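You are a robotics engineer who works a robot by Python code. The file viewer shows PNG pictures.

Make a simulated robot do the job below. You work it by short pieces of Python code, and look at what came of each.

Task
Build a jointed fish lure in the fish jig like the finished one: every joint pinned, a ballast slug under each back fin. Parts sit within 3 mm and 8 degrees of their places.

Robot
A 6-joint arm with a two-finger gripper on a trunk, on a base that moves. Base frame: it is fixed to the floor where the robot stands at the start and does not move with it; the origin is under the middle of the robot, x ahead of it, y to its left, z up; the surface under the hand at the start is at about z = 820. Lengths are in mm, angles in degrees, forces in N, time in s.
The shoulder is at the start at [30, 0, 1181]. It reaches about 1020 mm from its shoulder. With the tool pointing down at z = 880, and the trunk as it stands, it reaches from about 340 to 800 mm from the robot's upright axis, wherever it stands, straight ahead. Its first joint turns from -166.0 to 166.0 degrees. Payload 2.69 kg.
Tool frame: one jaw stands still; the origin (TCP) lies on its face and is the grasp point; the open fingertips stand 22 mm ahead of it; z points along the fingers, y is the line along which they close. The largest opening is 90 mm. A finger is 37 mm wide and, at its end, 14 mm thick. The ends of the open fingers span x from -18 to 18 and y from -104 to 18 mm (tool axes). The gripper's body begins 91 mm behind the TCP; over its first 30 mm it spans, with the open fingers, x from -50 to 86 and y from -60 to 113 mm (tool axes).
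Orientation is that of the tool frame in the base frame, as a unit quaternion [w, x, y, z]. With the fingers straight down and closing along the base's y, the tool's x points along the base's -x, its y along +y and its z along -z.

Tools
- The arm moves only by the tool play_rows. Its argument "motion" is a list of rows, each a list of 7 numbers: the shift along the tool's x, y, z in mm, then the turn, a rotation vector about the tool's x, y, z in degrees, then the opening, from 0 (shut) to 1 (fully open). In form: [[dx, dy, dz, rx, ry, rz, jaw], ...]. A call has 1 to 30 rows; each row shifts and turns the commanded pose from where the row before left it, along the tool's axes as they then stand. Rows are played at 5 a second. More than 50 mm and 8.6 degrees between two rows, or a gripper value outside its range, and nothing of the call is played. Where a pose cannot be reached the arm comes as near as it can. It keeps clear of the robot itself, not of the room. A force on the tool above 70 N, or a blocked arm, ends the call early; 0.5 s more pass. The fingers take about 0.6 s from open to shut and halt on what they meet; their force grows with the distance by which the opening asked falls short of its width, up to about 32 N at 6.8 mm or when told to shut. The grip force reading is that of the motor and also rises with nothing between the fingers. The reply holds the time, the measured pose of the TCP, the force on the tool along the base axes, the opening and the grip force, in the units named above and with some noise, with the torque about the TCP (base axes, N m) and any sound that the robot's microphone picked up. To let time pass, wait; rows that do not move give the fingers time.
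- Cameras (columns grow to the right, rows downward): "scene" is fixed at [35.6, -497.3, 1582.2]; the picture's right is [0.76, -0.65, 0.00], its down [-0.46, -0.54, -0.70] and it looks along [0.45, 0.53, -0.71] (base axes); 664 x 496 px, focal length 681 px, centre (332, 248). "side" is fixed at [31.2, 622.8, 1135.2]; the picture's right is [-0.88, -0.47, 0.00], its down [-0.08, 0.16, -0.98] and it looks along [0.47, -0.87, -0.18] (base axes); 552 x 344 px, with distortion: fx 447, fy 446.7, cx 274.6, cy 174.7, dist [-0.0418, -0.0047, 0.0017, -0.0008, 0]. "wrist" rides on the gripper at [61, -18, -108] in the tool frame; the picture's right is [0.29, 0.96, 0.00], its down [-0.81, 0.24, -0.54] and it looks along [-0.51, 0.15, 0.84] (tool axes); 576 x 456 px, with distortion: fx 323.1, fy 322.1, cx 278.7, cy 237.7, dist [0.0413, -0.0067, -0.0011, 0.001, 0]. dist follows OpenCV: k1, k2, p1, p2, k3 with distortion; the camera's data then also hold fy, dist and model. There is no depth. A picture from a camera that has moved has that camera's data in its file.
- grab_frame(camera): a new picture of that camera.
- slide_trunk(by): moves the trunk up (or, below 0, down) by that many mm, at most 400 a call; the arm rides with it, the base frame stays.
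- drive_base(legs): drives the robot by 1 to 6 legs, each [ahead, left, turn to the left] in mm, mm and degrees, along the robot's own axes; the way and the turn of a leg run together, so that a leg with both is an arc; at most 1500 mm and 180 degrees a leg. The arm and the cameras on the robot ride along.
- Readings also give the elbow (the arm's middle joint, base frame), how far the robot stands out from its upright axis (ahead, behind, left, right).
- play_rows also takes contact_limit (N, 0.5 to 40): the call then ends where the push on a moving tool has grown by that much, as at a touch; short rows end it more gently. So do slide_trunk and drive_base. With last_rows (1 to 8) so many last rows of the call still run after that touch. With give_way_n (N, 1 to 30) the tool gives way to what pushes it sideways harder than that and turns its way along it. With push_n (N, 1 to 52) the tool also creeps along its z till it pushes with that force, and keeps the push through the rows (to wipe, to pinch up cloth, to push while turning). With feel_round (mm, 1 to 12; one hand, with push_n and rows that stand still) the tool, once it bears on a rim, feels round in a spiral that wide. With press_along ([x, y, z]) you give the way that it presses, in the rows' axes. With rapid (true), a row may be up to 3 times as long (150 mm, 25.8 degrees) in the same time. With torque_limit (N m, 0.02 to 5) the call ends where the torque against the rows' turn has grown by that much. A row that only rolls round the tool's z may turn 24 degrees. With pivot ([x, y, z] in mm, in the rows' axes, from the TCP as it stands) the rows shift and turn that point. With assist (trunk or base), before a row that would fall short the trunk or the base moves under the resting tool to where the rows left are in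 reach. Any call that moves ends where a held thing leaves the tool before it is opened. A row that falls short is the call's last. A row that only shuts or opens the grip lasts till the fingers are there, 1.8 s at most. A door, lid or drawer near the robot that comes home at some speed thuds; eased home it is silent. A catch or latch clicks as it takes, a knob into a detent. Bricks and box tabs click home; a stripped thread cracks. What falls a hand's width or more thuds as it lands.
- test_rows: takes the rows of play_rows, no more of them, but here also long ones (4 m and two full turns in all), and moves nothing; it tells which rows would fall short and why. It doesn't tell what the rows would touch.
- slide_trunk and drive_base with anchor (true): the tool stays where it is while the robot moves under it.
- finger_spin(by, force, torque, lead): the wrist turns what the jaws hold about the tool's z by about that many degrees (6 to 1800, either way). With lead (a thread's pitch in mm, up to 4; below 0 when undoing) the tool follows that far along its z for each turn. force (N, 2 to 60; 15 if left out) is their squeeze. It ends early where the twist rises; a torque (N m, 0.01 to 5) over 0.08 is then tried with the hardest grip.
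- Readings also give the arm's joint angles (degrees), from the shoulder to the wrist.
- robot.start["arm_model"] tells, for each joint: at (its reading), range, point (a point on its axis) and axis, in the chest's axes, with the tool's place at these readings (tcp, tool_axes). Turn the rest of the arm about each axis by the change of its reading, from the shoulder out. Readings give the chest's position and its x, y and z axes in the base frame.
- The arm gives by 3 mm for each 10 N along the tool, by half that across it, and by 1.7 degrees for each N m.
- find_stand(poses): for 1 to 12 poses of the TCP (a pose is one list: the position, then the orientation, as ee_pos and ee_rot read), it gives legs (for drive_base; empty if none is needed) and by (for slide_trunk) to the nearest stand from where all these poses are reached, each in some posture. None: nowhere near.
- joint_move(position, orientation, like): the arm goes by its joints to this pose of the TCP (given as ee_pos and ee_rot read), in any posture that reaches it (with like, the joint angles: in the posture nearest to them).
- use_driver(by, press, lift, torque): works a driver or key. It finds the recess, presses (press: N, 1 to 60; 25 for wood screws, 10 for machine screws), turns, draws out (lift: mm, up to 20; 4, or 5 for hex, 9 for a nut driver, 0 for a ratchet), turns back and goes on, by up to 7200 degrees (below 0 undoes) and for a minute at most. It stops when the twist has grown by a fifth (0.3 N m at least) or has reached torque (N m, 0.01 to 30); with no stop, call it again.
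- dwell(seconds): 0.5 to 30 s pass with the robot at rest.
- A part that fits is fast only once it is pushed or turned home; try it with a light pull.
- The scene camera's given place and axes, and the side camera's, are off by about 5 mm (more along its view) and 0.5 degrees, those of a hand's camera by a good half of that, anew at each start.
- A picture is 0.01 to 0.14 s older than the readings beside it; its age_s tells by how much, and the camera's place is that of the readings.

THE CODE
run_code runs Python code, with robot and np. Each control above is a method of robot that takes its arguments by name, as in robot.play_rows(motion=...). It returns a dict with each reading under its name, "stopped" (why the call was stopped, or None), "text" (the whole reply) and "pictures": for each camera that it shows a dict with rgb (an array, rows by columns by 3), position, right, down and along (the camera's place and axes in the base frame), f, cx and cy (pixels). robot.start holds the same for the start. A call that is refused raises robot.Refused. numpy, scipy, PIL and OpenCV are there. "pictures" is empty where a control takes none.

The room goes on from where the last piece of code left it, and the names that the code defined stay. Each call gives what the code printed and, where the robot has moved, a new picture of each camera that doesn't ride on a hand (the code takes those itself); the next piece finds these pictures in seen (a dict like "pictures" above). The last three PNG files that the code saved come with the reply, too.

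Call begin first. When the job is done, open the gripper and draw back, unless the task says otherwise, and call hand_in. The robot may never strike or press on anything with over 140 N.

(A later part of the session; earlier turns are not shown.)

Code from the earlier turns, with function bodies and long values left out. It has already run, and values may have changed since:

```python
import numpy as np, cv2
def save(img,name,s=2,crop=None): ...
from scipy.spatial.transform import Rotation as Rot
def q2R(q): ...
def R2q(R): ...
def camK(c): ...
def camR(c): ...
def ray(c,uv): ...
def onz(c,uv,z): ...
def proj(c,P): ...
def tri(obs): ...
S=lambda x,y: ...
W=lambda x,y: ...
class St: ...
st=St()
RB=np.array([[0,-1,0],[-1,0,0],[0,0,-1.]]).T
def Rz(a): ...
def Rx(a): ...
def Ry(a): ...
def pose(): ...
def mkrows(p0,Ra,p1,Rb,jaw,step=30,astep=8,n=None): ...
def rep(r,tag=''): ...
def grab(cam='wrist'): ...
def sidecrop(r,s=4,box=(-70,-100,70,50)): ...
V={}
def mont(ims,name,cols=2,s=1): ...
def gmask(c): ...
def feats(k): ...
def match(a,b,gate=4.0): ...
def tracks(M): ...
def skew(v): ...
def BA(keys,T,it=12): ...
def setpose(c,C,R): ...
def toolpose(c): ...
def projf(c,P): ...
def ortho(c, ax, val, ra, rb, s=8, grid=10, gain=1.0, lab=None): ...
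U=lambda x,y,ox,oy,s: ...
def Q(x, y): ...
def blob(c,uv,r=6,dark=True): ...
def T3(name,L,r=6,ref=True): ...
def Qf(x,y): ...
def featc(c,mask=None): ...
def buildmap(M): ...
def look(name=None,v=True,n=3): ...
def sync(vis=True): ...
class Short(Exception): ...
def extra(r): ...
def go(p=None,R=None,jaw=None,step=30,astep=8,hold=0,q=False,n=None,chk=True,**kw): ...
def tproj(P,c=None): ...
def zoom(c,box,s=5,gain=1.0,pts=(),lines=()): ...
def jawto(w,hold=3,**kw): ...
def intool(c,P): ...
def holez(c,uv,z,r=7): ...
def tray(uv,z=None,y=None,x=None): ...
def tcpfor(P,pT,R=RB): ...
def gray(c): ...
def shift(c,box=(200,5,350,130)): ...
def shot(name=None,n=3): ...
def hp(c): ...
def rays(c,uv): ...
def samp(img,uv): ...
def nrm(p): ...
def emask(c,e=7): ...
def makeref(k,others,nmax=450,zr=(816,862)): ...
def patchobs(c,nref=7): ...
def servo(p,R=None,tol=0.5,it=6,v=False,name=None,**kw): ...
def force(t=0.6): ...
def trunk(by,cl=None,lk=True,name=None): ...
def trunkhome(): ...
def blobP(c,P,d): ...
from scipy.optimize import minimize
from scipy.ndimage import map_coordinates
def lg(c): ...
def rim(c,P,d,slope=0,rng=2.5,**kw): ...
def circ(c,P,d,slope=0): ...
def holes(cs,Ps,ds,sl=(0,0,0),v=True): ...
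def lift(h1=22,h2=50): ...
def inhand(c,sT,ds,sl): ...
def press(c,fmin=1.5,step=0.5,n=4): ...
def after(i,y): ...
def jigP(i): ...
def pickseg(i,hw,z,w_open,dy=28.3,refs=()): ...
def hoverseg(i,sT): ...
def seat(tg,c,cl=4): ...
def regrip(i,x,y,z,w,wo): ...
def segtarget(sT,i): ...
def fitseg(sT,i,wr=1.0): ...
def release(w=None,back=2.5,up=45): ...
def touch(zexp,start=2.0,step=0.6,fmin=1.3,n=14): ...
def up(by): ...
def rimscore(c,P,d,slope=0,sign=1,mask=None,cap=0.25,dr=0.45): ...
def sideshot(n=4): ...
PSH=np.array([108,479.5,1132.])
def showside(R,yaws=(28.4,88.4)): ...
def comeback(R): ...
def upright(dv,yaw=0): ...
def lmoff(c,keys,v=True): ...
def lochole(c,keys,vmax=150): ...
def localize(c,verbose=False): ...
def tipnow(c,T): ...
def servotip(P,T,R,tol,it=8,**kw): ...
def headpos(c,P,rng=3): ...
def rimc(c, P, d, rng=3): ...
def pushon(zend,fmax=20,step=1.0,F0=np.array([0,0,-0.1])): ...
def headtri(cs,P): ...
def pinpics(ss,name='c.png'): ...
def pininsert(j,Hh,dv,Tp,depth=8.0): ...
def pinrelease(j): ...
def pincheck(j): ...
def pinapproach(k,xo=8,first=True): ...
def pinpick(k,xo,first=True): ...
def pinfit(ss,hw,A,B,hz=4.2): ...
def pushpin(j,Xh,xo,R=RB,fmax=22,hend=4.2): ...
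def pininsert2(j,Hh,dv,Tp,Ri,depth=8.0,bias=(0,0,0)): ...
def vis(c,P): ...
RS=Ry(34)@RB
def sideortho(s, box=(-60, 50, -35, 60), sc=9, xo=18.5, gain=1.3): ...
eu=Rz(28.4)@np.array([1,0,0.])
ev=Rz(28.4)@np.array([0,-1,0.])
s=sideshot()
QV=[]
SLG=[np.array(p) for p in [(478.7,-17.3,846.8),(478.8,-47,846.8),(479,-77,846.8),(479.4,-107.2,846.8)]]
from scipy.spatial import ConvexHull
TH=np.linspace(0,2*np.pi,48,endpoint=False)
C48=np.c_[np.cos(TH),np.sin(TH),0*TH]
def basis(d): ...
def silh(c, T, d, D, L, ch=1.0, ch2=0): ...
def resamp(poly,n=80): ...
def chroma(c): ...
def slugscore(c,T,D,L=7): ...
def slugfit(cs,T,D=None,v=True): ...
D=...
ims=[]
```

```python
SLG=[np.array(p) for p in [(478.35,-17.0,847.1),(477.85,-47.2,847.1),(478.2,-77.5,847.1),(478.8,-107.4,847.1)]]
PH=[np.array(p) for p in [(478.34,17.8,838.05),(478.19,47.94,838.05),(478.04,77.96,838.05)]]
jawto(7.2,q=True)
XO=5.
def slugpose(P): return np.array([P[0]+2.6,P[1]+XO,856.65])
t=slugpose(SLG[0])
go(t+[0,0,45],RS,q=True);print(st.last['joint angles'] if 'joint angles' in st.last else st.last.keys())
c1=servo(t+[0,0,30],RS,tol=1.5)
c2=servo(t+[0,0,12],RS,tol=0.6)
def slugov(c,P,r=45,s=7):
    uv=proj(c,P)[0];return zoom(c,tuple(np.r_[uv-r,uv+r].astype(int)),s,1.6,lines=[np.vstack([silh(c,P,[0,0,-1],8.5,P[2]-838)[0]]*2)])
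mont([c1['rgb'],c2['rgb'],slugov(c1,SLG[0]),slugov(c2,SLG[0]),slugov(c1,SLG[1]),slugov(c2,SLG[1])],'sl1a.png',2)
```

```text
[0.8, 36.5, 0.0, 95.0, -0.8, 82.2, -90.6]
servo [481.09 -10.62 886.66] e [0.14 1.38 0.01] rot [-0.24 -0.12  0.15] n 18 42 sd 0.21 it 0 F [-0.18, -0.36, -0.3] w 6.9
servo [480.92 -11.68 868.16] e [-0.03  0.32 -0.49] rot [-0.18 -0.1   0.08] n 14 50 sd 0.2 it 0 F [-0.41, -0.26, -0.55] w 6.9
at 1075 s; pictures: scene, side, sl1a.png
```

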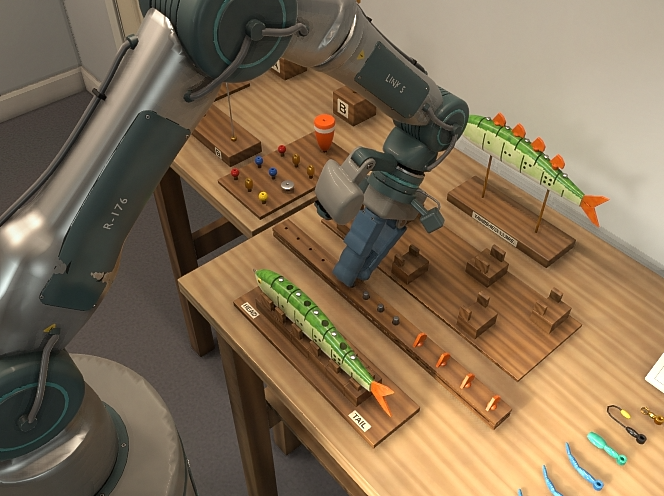

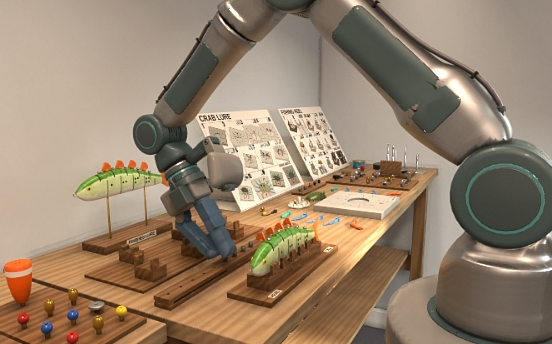

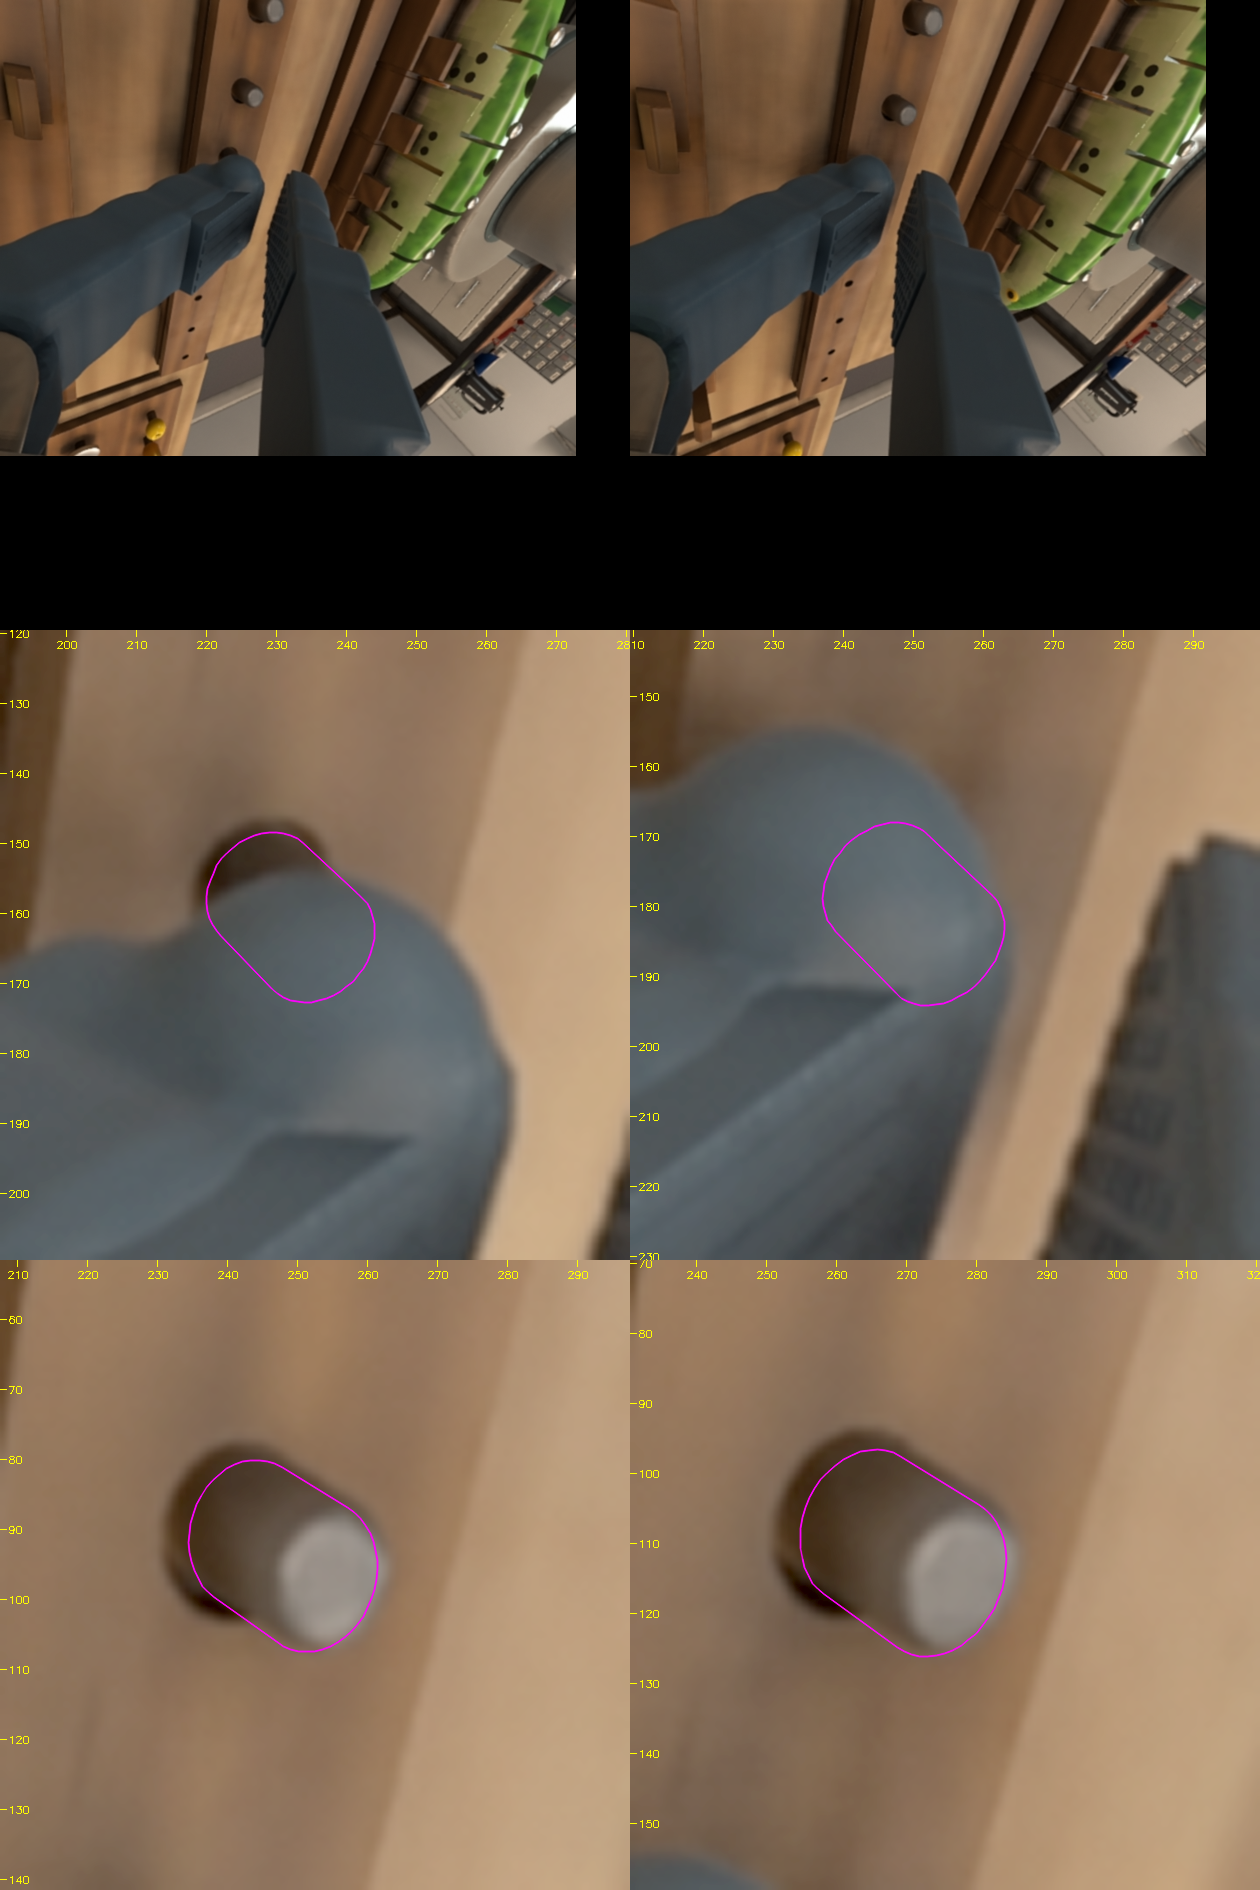

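```python
F0=force(1.5);log=[]
for step in [2.5,2,2,1.5,1,1,0.8,0.6,0.6,0.6,0.6]:
    up(-step);F=force(0.8)-F0;c=look(v=False);log.append(c)
    print(c['tcp'],F,st.last['wrist_torque'],st.last['gripper_width'])
    if np.linalg.norm(F)>2.0: break
mont([slugov(c,SLG[0]) for c in log[-4:]],'sl1b.png',2)
```

```text
[480.62 -11.79 865.97] [-0.3   0.11 -0.13] [0.01, 0.03, 0.0] 6.9
[481.66 -11.87 863.82] [-0.38  0.35 -0.64] [0.03, 0.01, -0.01] 6.9
[481.22 -11.94 861.61] [-0.05  0.33 -0.42] [0.01, -0.02, 0.0] 6.9
[481.4  -11.39 860.3 ] [-0.39  0.05 -0.16] [0.01, 0.01, 0.02] 6.9
[480.84 -11.47 859.3 ] [-0.08 -0.25  0.02] [0.0, 0.01, -0.01] 6.9
[481.55 -11.86 857.93] [-0.27  0.27 -0.21] [0.02, 0.0, -0.02] 6.9
[481.77 -11.81 858.1 ] [-0.31 -0.03 -0.2 ] [0.03, -0.01, 0.0] 6.9
[480.96 -11.83 856.71] [-0.35 -0.01 -0.03] [0.02, -0.03, 0.04] 6.9
[480.82 -11.82 856.62] [-0.51  0.32 -0.12] [0.02, 0.0, -0.01] 6.9
[481.   -11.34 855.82] [-0.07 -0.13  1.15] [-0.01, 0.0, -0.01] 6.9
[480.97 -11.35 855.8 ] [-0.17 -0.42  1.08] [-0.06, 0.0, -0.02] 6.9
at 1092 s; pictures: scene, side, sl1b.png
```

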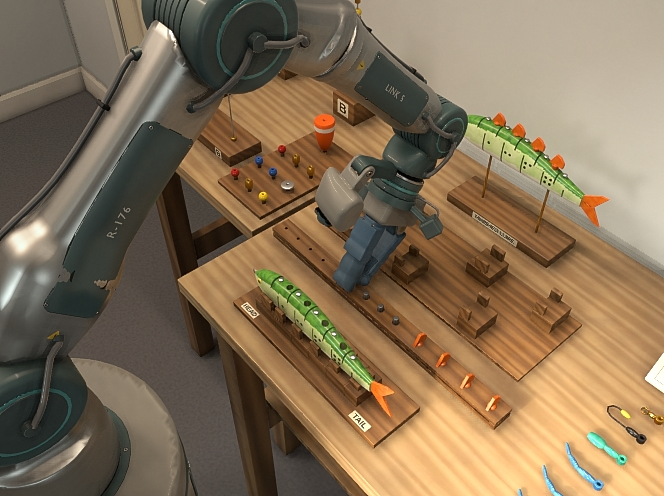

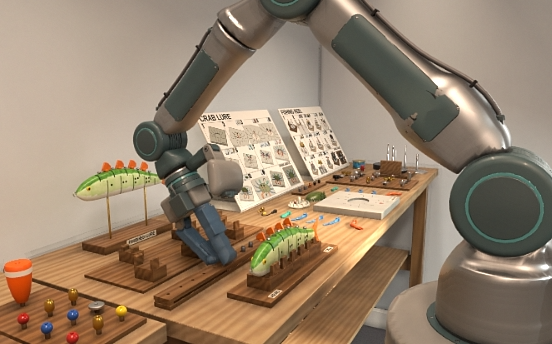

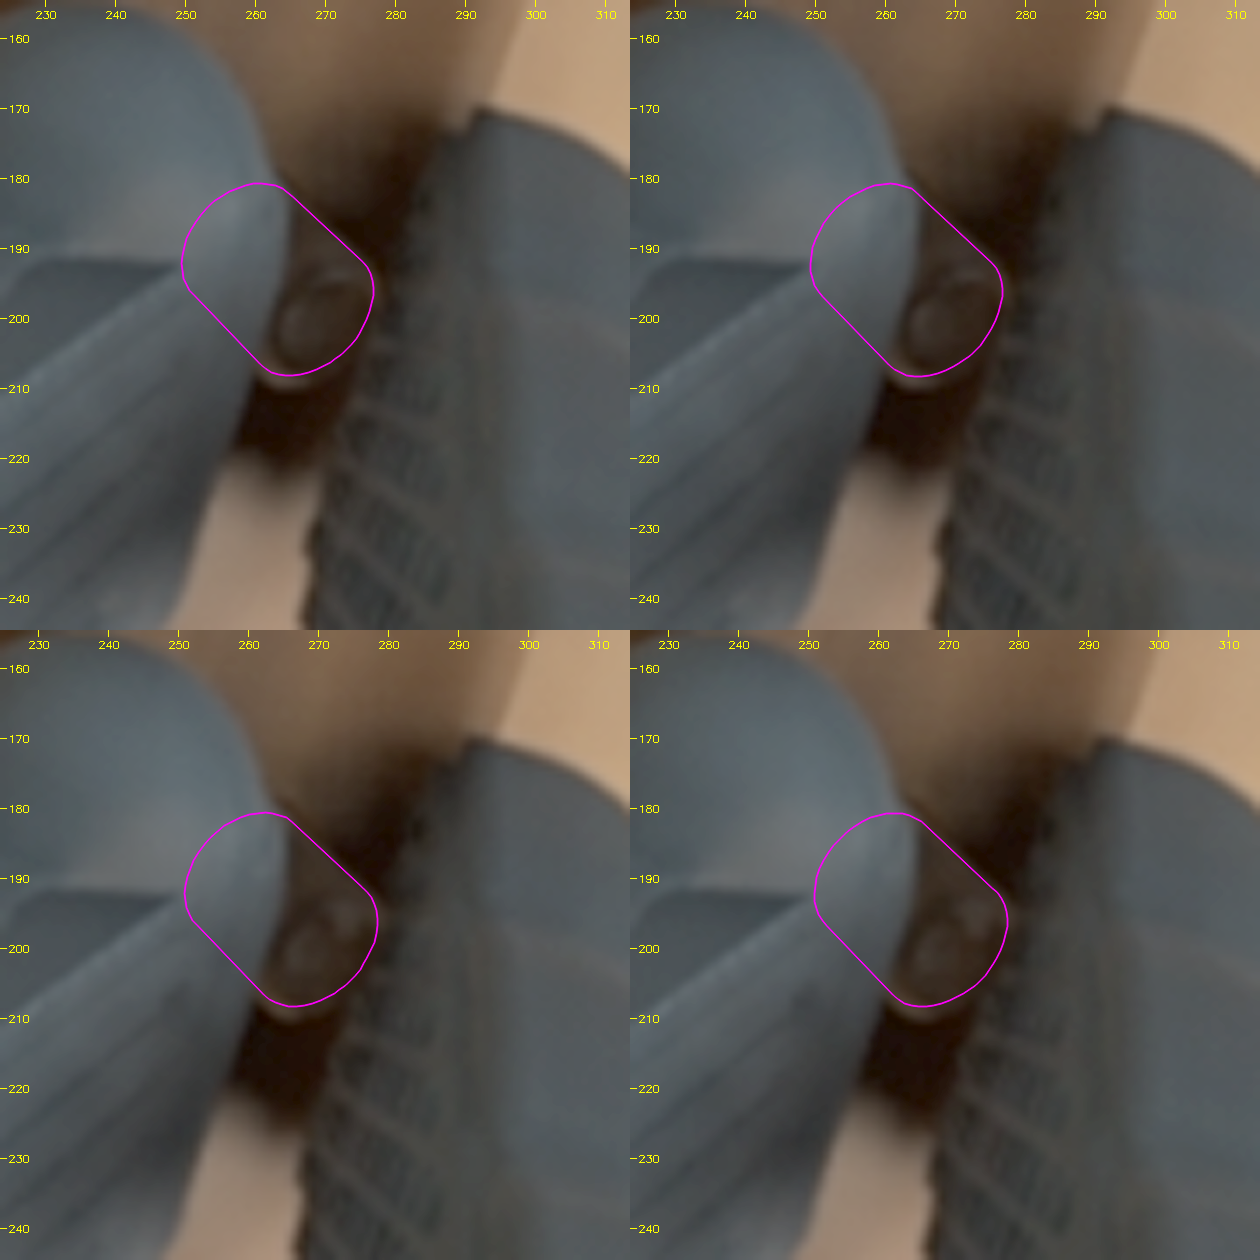

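```python
up(-0.5);F=force(0.8)-F0;ca=look(v=False);print(ca['tcp'],F,st.last['wrist_torque'])
jawto(3.3,hold=5,q=True);F=force(0.8)-F0;cb=look(v=False);print(cb['tcp'],F,st.last['wrist_torque'],st.last['gripper_width'],st.last['grip_force'])
mont([slugov(c,SLG[0]) for c in (ca,cb)],'sl1c.png',2)
```

```text
[480.95 -11.42 855.74] [0.47 0.34 2.8 ] [0.0, -0.03, -0.01]
[482.01 -11.53 855.62] [0.71 0.15 2.2 ] [-0.02, 0.0, 0.06] 4.6 24.5
at 1095 s; pictures: scene, side, sl1c.png
```

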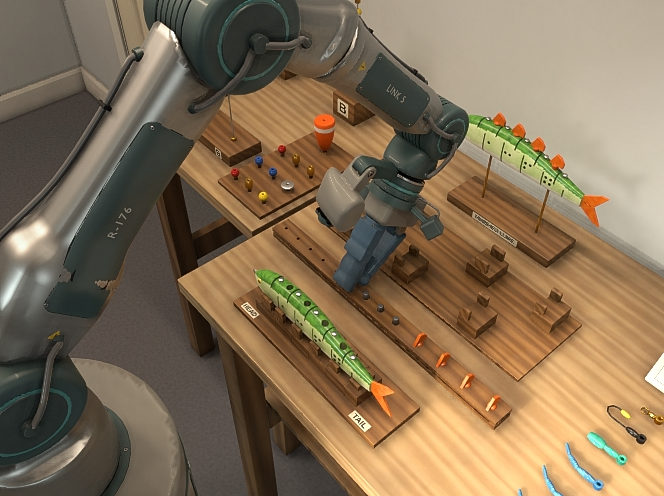

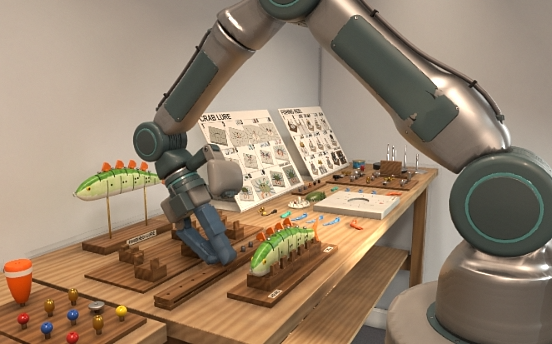

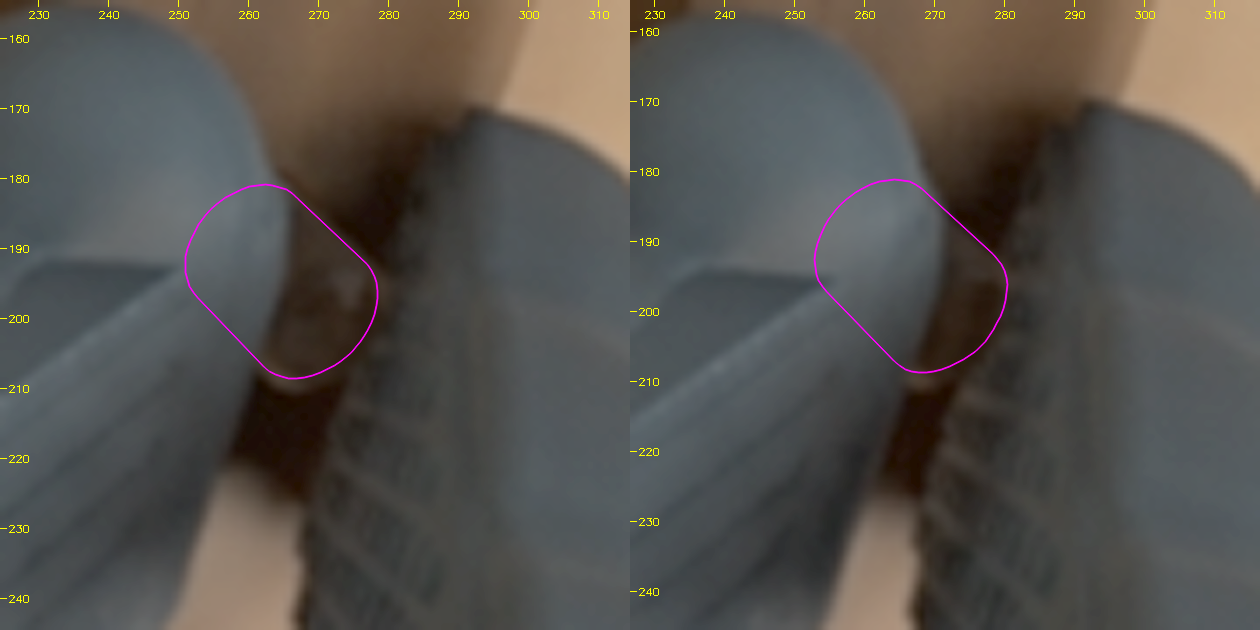

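```python
log=[]
for step in [1.0,1.5,2,3,4,5]:
    up(step);F=force(0.6)-F0;c=look(v=False);log.append(c)
    print(c['tcp'],F,st.last['wrist_torque'],st.last['gripper_width'],st.last['grip_force'],extra(st.last))
    if np.linalg.norm(F)>3.5: break
mont([zoom(c,(215,135,305,225),6,1.8) for c in log],'sl1d.png',3)
```

```text
[482.03 -11.71 856.04] [1.39 0.27 1.02] [0.02, 0.01, 0.03] 4.2 24.3 []
[481.99 -12.01 859.49] [1.41 0.35 7.84] [-0.06, -0.08, 0.03] 2.2 0.1 []
at 1098 s; pictures: scene, side, sl1d.png
```

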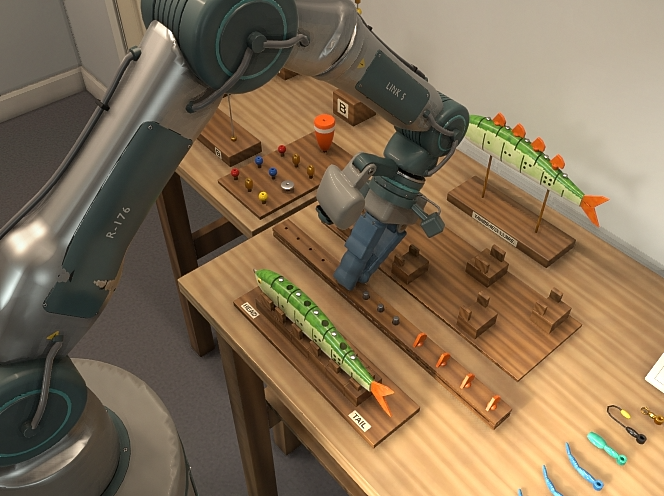

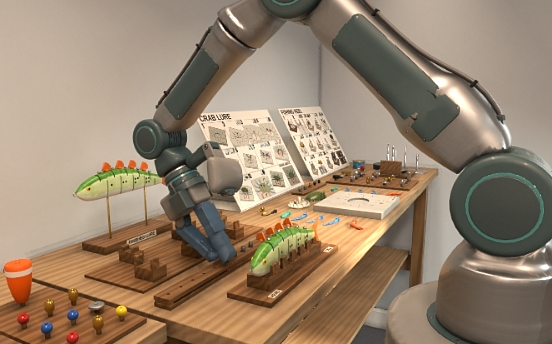

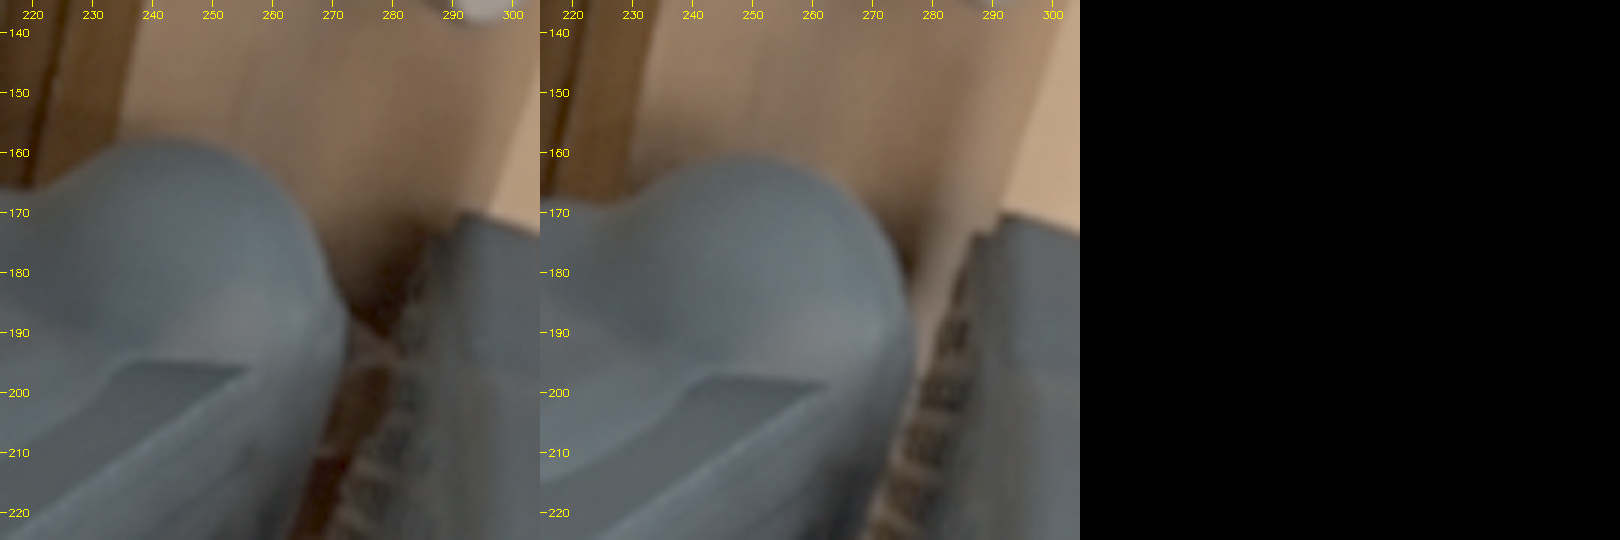

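```python
up(6);print(force(0.6)-F0,st.last['gripper_width']);up(20)
jawto(40,q=True);sync();c=servo(slugpose(SLG[0])+[0,12,28],RS,tol=2)
c2=servo(slugpose(SLG[0])+[0,-12,28],RS,tol=2)
mont([slugov(c,SLG[0]),slugov(c2,SLG[0])],'sl1e.png',2)
slugfit([c,c2],SLG[0],8.3);slugfit([c,c2],SLG[1],8.3)
```

```text
[-0.46  0.22 -0.26] 4.0
servo [481.42  -0.3  884.54] e [ 0.47 -0.3  -0.11] rot [-0.08  0.24  0.13] n 29 52 sd 0.18 it 0 F [-0.03, 0.22, 0.09] w 40.0
servo [481.58 -23.24 885.31] e [0.63 0.76 0.66] rot [0.09 0.27 0.08] n 27 80 sd 0.16 it 0 F [-0.24, -0.68, 0.13] w 40.0
slug [474.72 -15.28 843.85] D 8.3 0.112 2
slug [476.27 -47.21 845.95] D 8.3 0.179 2
at 1103 s; pictures: scene, side, sl1e.png
```

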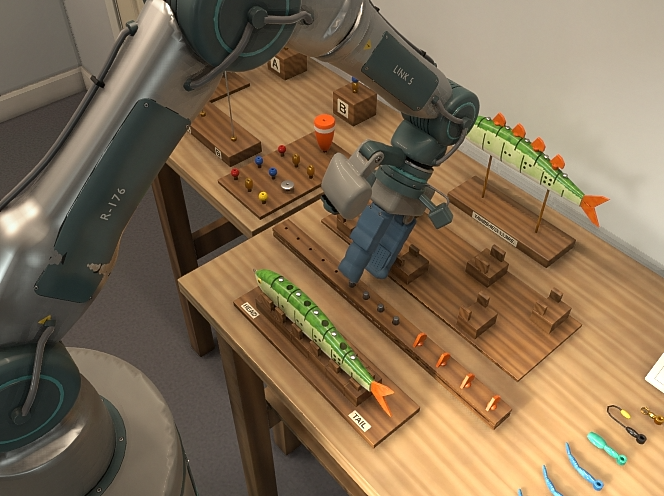

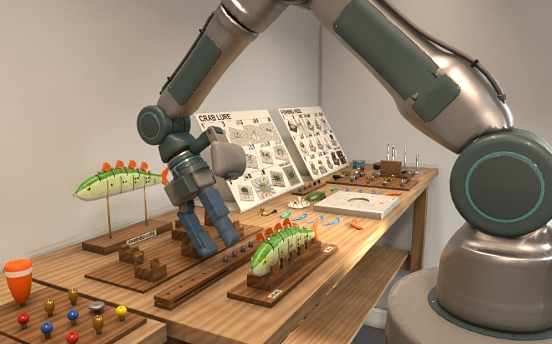

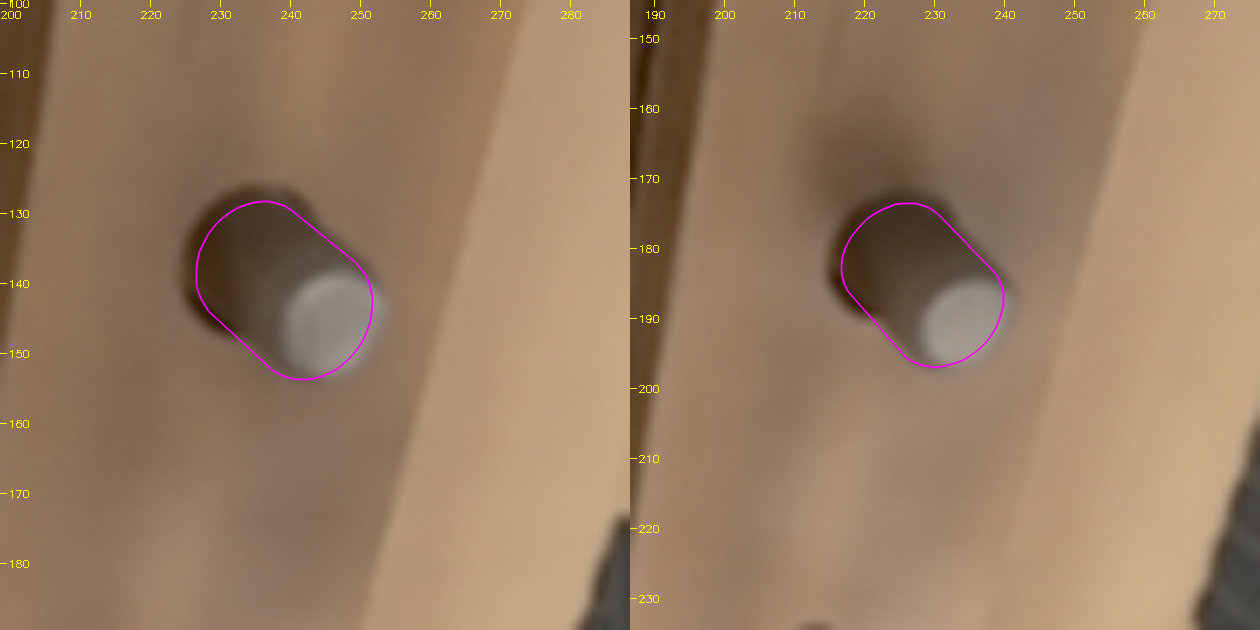

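```python
def probe(p,R,w,z0,fstop=3.0,step=0.6):
    jawto(w+4,hold=1,q=True);jawto(w,q=True)
    go([p[0],p[1],z0+8],R,q=True);c=servo([p[0],p[1],z0+2],R,tol=(0.7,1.5,0.8));F0=force(1.0);w0=st.last['gripper_width'];rec=[]
    for i in range(14):
        up(-step);F=force(0.6)-F0;c=look(v=False);rec.append((c['tcp'][2],F[2],F[0],st.last['gripper_width'],c['tcp'][0]))
        if F[2]>fstop: break
    print('w0',w0,np.round(rec[-4:],2).tolist(),'rot',np.degrees(Rot.from_matrix(c['tR']@RB.T).as_rotvec()).round(1));up(12);return rec
go([481,28,880],RS,q=True)
for th,w,z0 in [(34,3,856),(34,7,856.3),(34,11,859.5),(40,6,855)]:
    print(th,w);probe([481,28],Ry(th)@RB,w,z0)
trunkhome()
```

```text
34 3
servo [481.05  28.15 858.01] e [0.05 0.15 0.01] rot [0.31 0.08 0.17] n 20 38 sd 0.19 it 1 F [0.15, -0.24, -0.42] w 3.9
w0 3.9 [[856.58, -0.19, -0.11, 3.9, 480.92], [855.74, 1.08, 0.53, 3.4, 480.62], [855.3, 2.37, -0.67, 2.8, 480.84], [855.31, 3.99, 0.41, 2.8, 480.95]] rot [ 0.2 34.   0.3]
34 7
servo [480.51  27.84 857.92] e [-0.49 -0.16 -0.38] rot [0.31 0.23 0.18] n 21 39 sd 0.19 it 1 F [-0.16, -0.34, 0.27] w 6.5
w0 6.5 [[855.78, 0.14, -0.03, 7.1, 480.98], [855.68, 0.53, 0.31, 7.1, 480.82], [855.37, 2.21, 1.26, 6.4, 481.01], [855.3, 3.04, 0.87, 6.4, 481.17]] rot [ 0.2 34.1  0.3]
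34 11
servo [480.39  27.85 861.2 ] e [-0.61 -0.15 -0.3 ] rot [-0.05  0.13  0.2 ] n 18 46 sd 0.19 it 0 F [0.06, -0.19, -0.14] w 10.9
w0 10.9 [[859.1, 0.63, 0.68, 10.9, 480.65], [858.81, 2.55, 1.3, 10.3, 480.89], [858.71, 2.96, 1.64, 10.6, 481.06], [858.02, 5.21, 1.05, 9.5, 481.37]] rot [-0.1 33.9  0.1]
40 6
servo [481.62  27.96 857.59] e [ 0.62 -0.04  0.59] rot [ 0.03 -0.34  0.3 ] n 9 40 sd 0.22 it 4 F [2.71, 3.71, 7.76] w 4.0
w0 4.0 [[856.75, 1.85, 0.12, 3.2, 481.72], [856.81, 2.24, 0.14, 3.2, 481.73], [856.6, 2.84, -0.68, 2.6, 482.29], [856.1, 5.01, 1.01, 2.5, 482.18]] rot [-0.1 39.5  0.3]
at 1159 s; hardest force stop 81 N; pictures: scene, side
```

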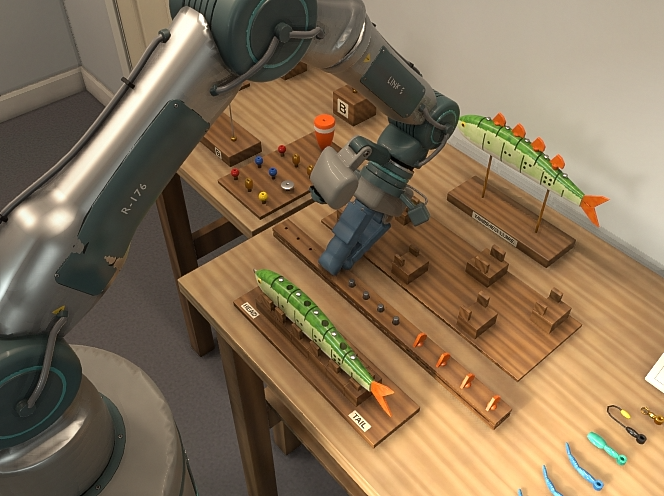

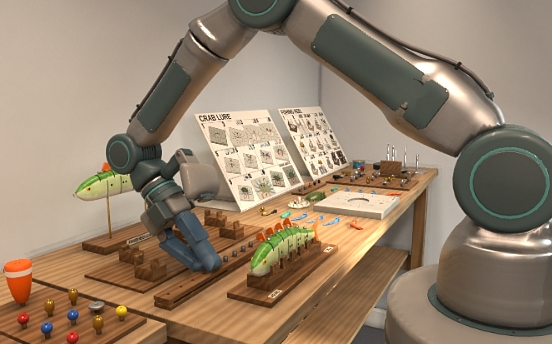

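```python
print(st.last['text']);print(st.cp)
print(force(0.8));c=look();print(st.last['trunk travel left (down, up)'])
def trunkhome():
    # only with the tool anchored in height: arm goes up first by as much as the trunk will sink
    d=90+st.last['trunk travel left (down, up)'][0]
    if abs(d)<=3: return
    if d<0:
        go(st.cp+[0,0,-d],q=True);st.last=robot.slide_trunk(by=float(d));st.cp[2]+=d
    else:
        st.last=robot.slide_trunk(by=float(d));st.cp[2]+=d
save(c['rgb'],'afterbump.png')
```

```text
time_s: 1159.2
ee_pos: [486.4, 26.6, 855.1]
ee_rot: [0.25, 0.662, -0.661, -0.248]
contact_force: [-0.8, 1.0, 15.9]
wrist_torque: [0.02, 0.28, 0.06]
gripper_width: 0.0
grip_force: 0.0
joint angles: [-2.6, 47.7, 0.0, 89.4, 1.5, 84.0, -88.3]
elbow: [356.8, 15.2, 1281.7]
trunk travel left (down, up): [-108.0, 432.0]
robot x, y, heading: [-2.9, 3.7, 0.2]
stands out: [700.0, 270.0, 270.0, 270.0]
chest position: [4.3, 0.4, 1039.0]
chest axes: [[1.0, 0.0, -0.0038], [0.0, 1.0, -0.0001], [0.0038, 0.0001, 1.0]]
stops so far: 1, the hardest at 81 N
stopped: the force on the tool passed its limit at 81 N (the readings are from after the stop); the commanded pose is now the measured one
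[481.31  27.98 820.29]
[ 4.36  0.01 10.  ]
  loc n 11 30 47 sd [0.25 0.18 0.21] tcp [486.58  26.78 853.6 ] -cp [ 5.27 -1.2  33.3 ] rot [0.   0.57 0.22]
[-108.0, 432.0]
at 1160 s; pictures: scene, side, afterbump.png
```

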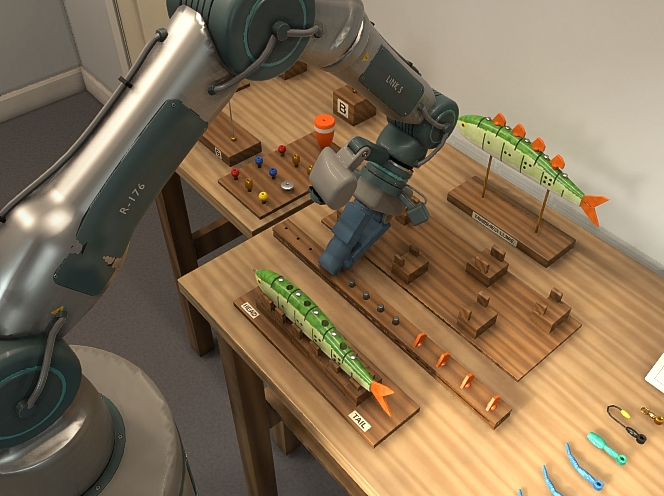

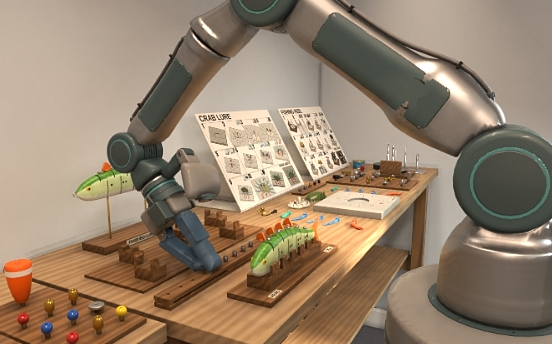

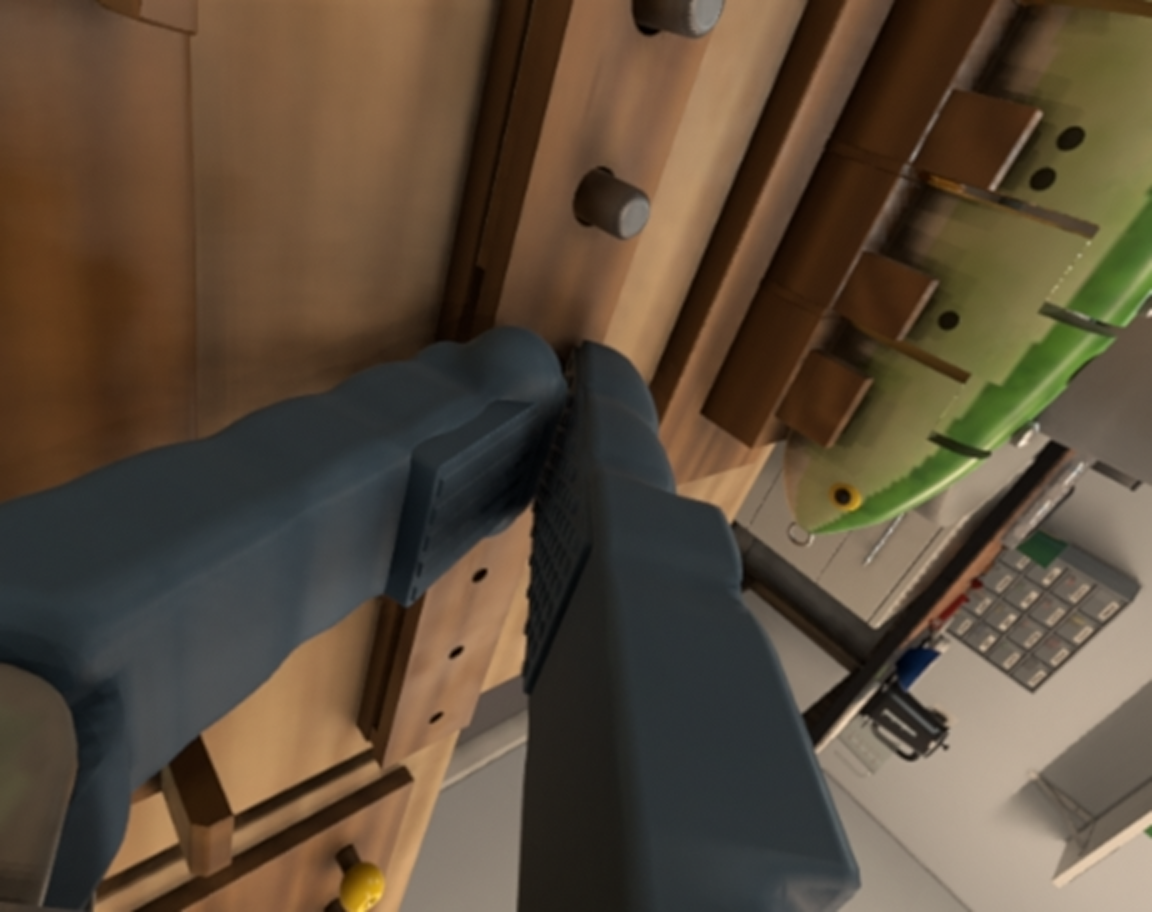

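```python
r=robot.slide_trunk(by=35.);st.last=r;sync();print(force(0.8),st.cp,st.last['gripper_width'])
def up(by):
    kw={'contact_limit':8} if by<-3.01 else {}
    st.last=r=robot.slide_trunk(by=float(by),**kw)
    if r['stopped']:
        print('up stopped',r['stopped']);sync();raise Short('trunk')
    st.cp[2]+=by
def trunkhome():
    d=90+st.last['trunk travel left (down, up)'][0]
    if abs(d)<=3: return
    if d<0: go(st.cp+[0,0,-d],q=True)
    st.last=r=robot.slide_trunk(by=float(d));st.cp[2]+=d
    if r['stopped']: sync();raise Short('trunkhome')
go([470,15,900],RB,q=True);jawto(60,q=True);trunkhome();print(st.cp)
cs=[servo(p,RB,tol=3) for p in [(462,15,885),(462,-20,885),(462,-55,885),(462,-90,885)]]
for i in range(4): slugfit(cs,SLG[i],8.3);slugfit(QV[:4],SLG[i],8.3)
for P in PH: holes(cs,[P],[4.3],[0])
mont([cs[1]['rgb'],QV[1]['rgb']],'cmp1.png',2,s=1.5)
```

```text
[ 0.14  0.   -0.13] [485.31  26.93 886.61] 0.0
   >> ['stops so far: 1, the hardest at 81 N']
   >> ['stops so far: 1, the hardest at 81 N']
   >> ['stops so far: 1, the hardest at 81 N']
[470.  15. 900.]
   >> ['stops so far: 1, the hardest at 81 N']
servo [462.81  15.38 885.1 ] e [0.81 0.38 0.1 ] rot [ 0.03 -0.46  0.08] n 65 140 sd 0.14 it 0 F [-0.14, -0.16, -0.62] w 59.6
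   >> ['stops so far: 1, the hardest at 81 N']
servo [462.43 -20.19 884.36] e [ 0.43 -0.19 -0.64] rot [ 0.11 -0.35  0.11] n 64 130 sd 0.13 it 0 F [0.45, -0.4, 0.39] w 59.6
   >> ['stops so far: 1, the hardest at 81 N']
servo [461.58 -55.14 884.2 ] e [-0.42 -0.14 -0.8 ] rot [ 0.09 -0.34  0.12] n 55 141 sd 0.13 it 0 F [0.04, -0.04, 0.25] w 59.6
   >> ['stops so far: 1, the hardest at 81 N']
servo [462.67 -90.54 884.97] e [ 0.67 -0.54 -0.03] rot [ 0.14 -0.35  0.11] n 63 132 sd 0.13 it 0 F [0.29, -0.21, -0.1] w 59.6
slug [477.83 -17.37 848.04] D 8.3 0.182 4
slug [478.32 -17.47 848.07] D 8.3 0.184 4
slug [478.04 -47.38 847.08] D 8.3 0.189 4
slug [477.93 -47.32 847.1 ] D 8.3 0.186 4
slug [478.31 -77.65 847.35] D 8.3 0.18 3
slug [478.27 -77.6  846.92] D 8.3 0.177 3
slug [ 478.94 -107.91  847.96] D 8.3 0.178 2
slug [ 478.96 -107.85  847.65] D 8.3 0.174 2
   hole [478.35  17.72 838.22] [0.2, 0.1, 0.1, 0.0] [[478.27, 17.78, 4.38, 0.25], [478.37, 17.85, 4.05, 0.25], [478.43, 17.85, 3.8, 0.25], [478.33, 17.9, 3.8, 0.25]]
   hole [478.2   47.87 838.12] [0.0, 0.0, 0.1, 0.1] [[478.18, 47.9, 4.1, 0.25], [478.2, 47.95, 3.9, 0.25], [478.25, 48.0, 3.8, 0.25], [478.18, 47.91, 3.8, 0.25]]
   hole [478.06  78.15 837.93] [0.1, 0.1, 0.1, 0.1] [[478.01, 78.01, 3.9, 0.25], [478.04, 78.09, 3.8, 0.25], [478.08, 78.05, 3.8, 0.25], [478.11, 77.9, 3.8, 0.24]]
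at 1171 s; pictures: scene, side, cmp1.png
```

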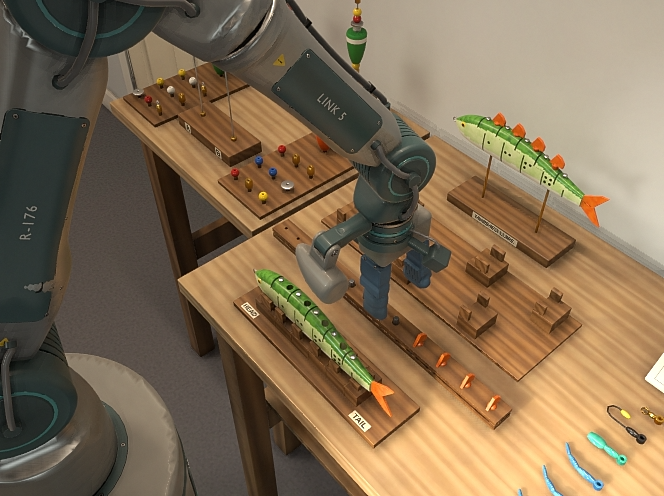

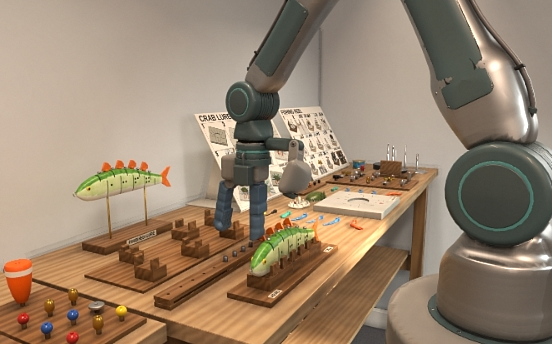

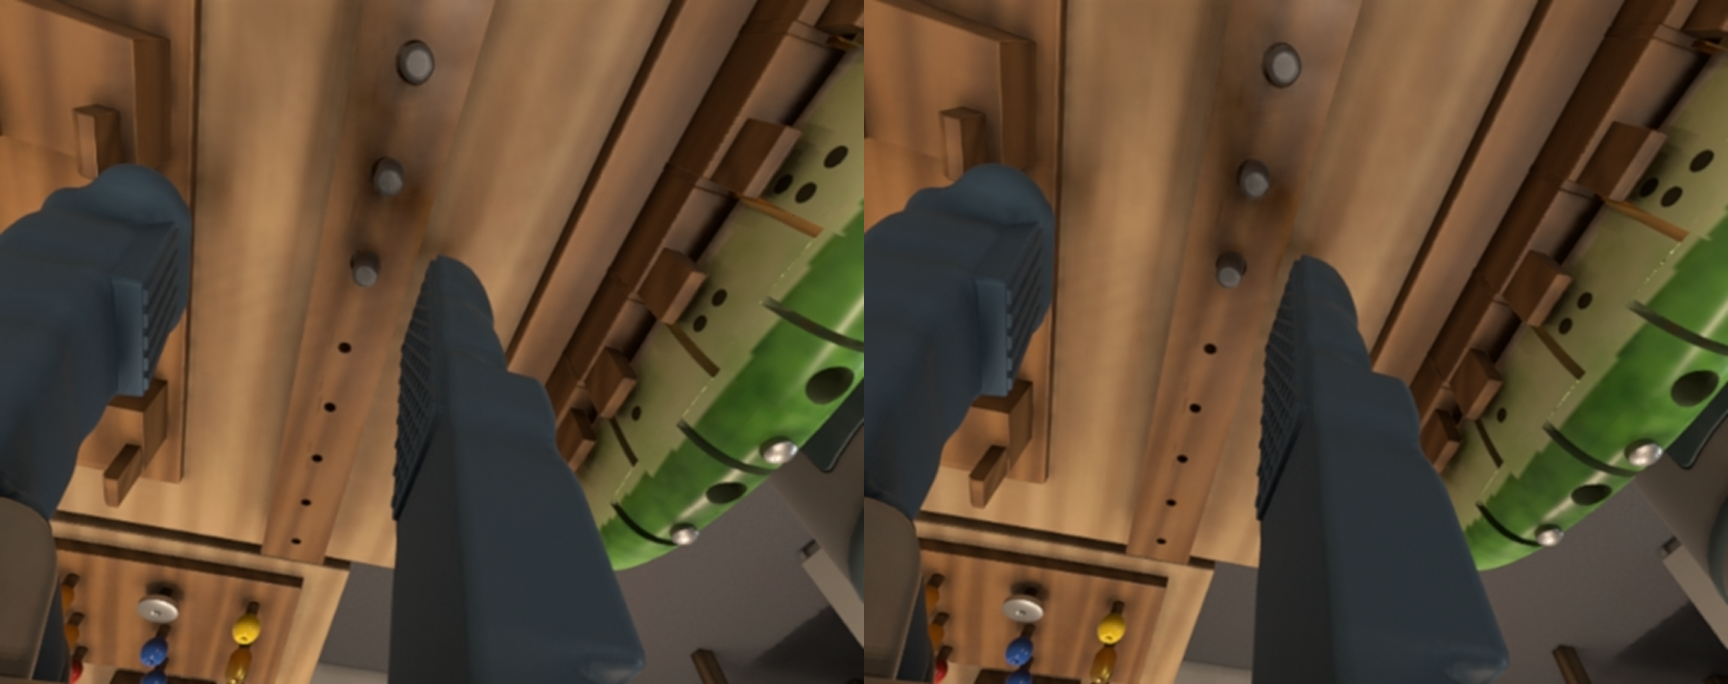

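```python
_extra0=extra
def extra(r): return [l for l in _extra0(r) if not l.startswith('stops so far')]
SLG[0]=np.array([477.95,-17.2,847.1])
def slugdown(i,w=8.8,zend=855.4,dx=2.6):
    t=slugpose(SLG[i]);t[0]=SLG[i][0]+dx
    go([st.cp[0],st.cp[1],max(st.cp[2],900)],q=True);jawto(w+5,hold=1,q=True);jawto(w,q=True);go(t+[0,0,40],RS,q=True)
    servo(t+[0,0,20],RS,tol=2);c=servo(t+[0,0,13],RS,tol=(0.4,1.0,0.8))
    global F0
    F0=force(1.5);z=np.mean([c['tcp'][2],look(v=False)['tcp'][2]])
    while z>zend+0.05:
        step=min(2.5 if z>861 else 1.0,z-zend);up(-step);z-=step;F=force(0.6)-F0;c=look(v=False)
        print('  cmd',round(z,2),c['tcp'],F,st.last['gripper_width'])
        if np.linalg.norm(F)>(2.5 if z>858.5 else 7): break
    return c
ca=slugdown(0)
jawto(5.5,hold=5,q=True);F=force(0.8)-F0;cb=look(v=False);print(cb['tcp'],F,st.last['wrist_torque'],st.last['gripper_width'],st.last['grip_force'])
mont([slugov(c,SLG[0]) for c in (ca,cb)],'sl1f.png',2)
```

```text
servo [481.14 -12.98 877.23] e [ 0.59 -0.78  0.58] rot [-0.   -0.15 -0.22] n 17 50 sd 0.2 it 0 F [0.1, -0.21, -0.57] w 9.2
servo [480.75 -12.06 869.04] e [ 0.2   0.14 -0.61] rot [ 0.01 -0.15 -0.25] n 14 49 sd 0.2 it 3 F [0.44, 0.05, -0.42] w 9.2
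  cmd 866.59 [480.29 -12.26 866.88] [ 0.11  0.09 -0.44] 9.2
  cmd 864.09 [480.62 -12.52 863.98] [ 0.14 -0.14  0.23] 9.2
  cmd 861.59 [481.06 -11.82 862.03] [ 0.18 -0.37 -0.3 ] 9.2
  cmd 859.09 [480.55 -12.03 859.67] [-0.26 -0.32  0.09] 9.2
  cmd 858.09 [480.6  -12.19 858.09] [-0.06 -0.59  0.35] 9.2
  cmd 857.09 [480.27 -12.33 857.39] [0.43 0.11 1.26] 9.2
  cmd 856.09 [480.96 -12.25 857.22] [-0.09 -1.85  2.74] 8.4
  cmd 855.4 [481.14 -12.33 857.15] [ 0.59 -0.35  3.62] 8.4
[480.43 -12.14 857.91] [-3.84 -1.44  8.54] [-0.04, -0.05, 0.0] 8.9 0.0
at 1193 s; pictures: scene, side, sl1f.png
```

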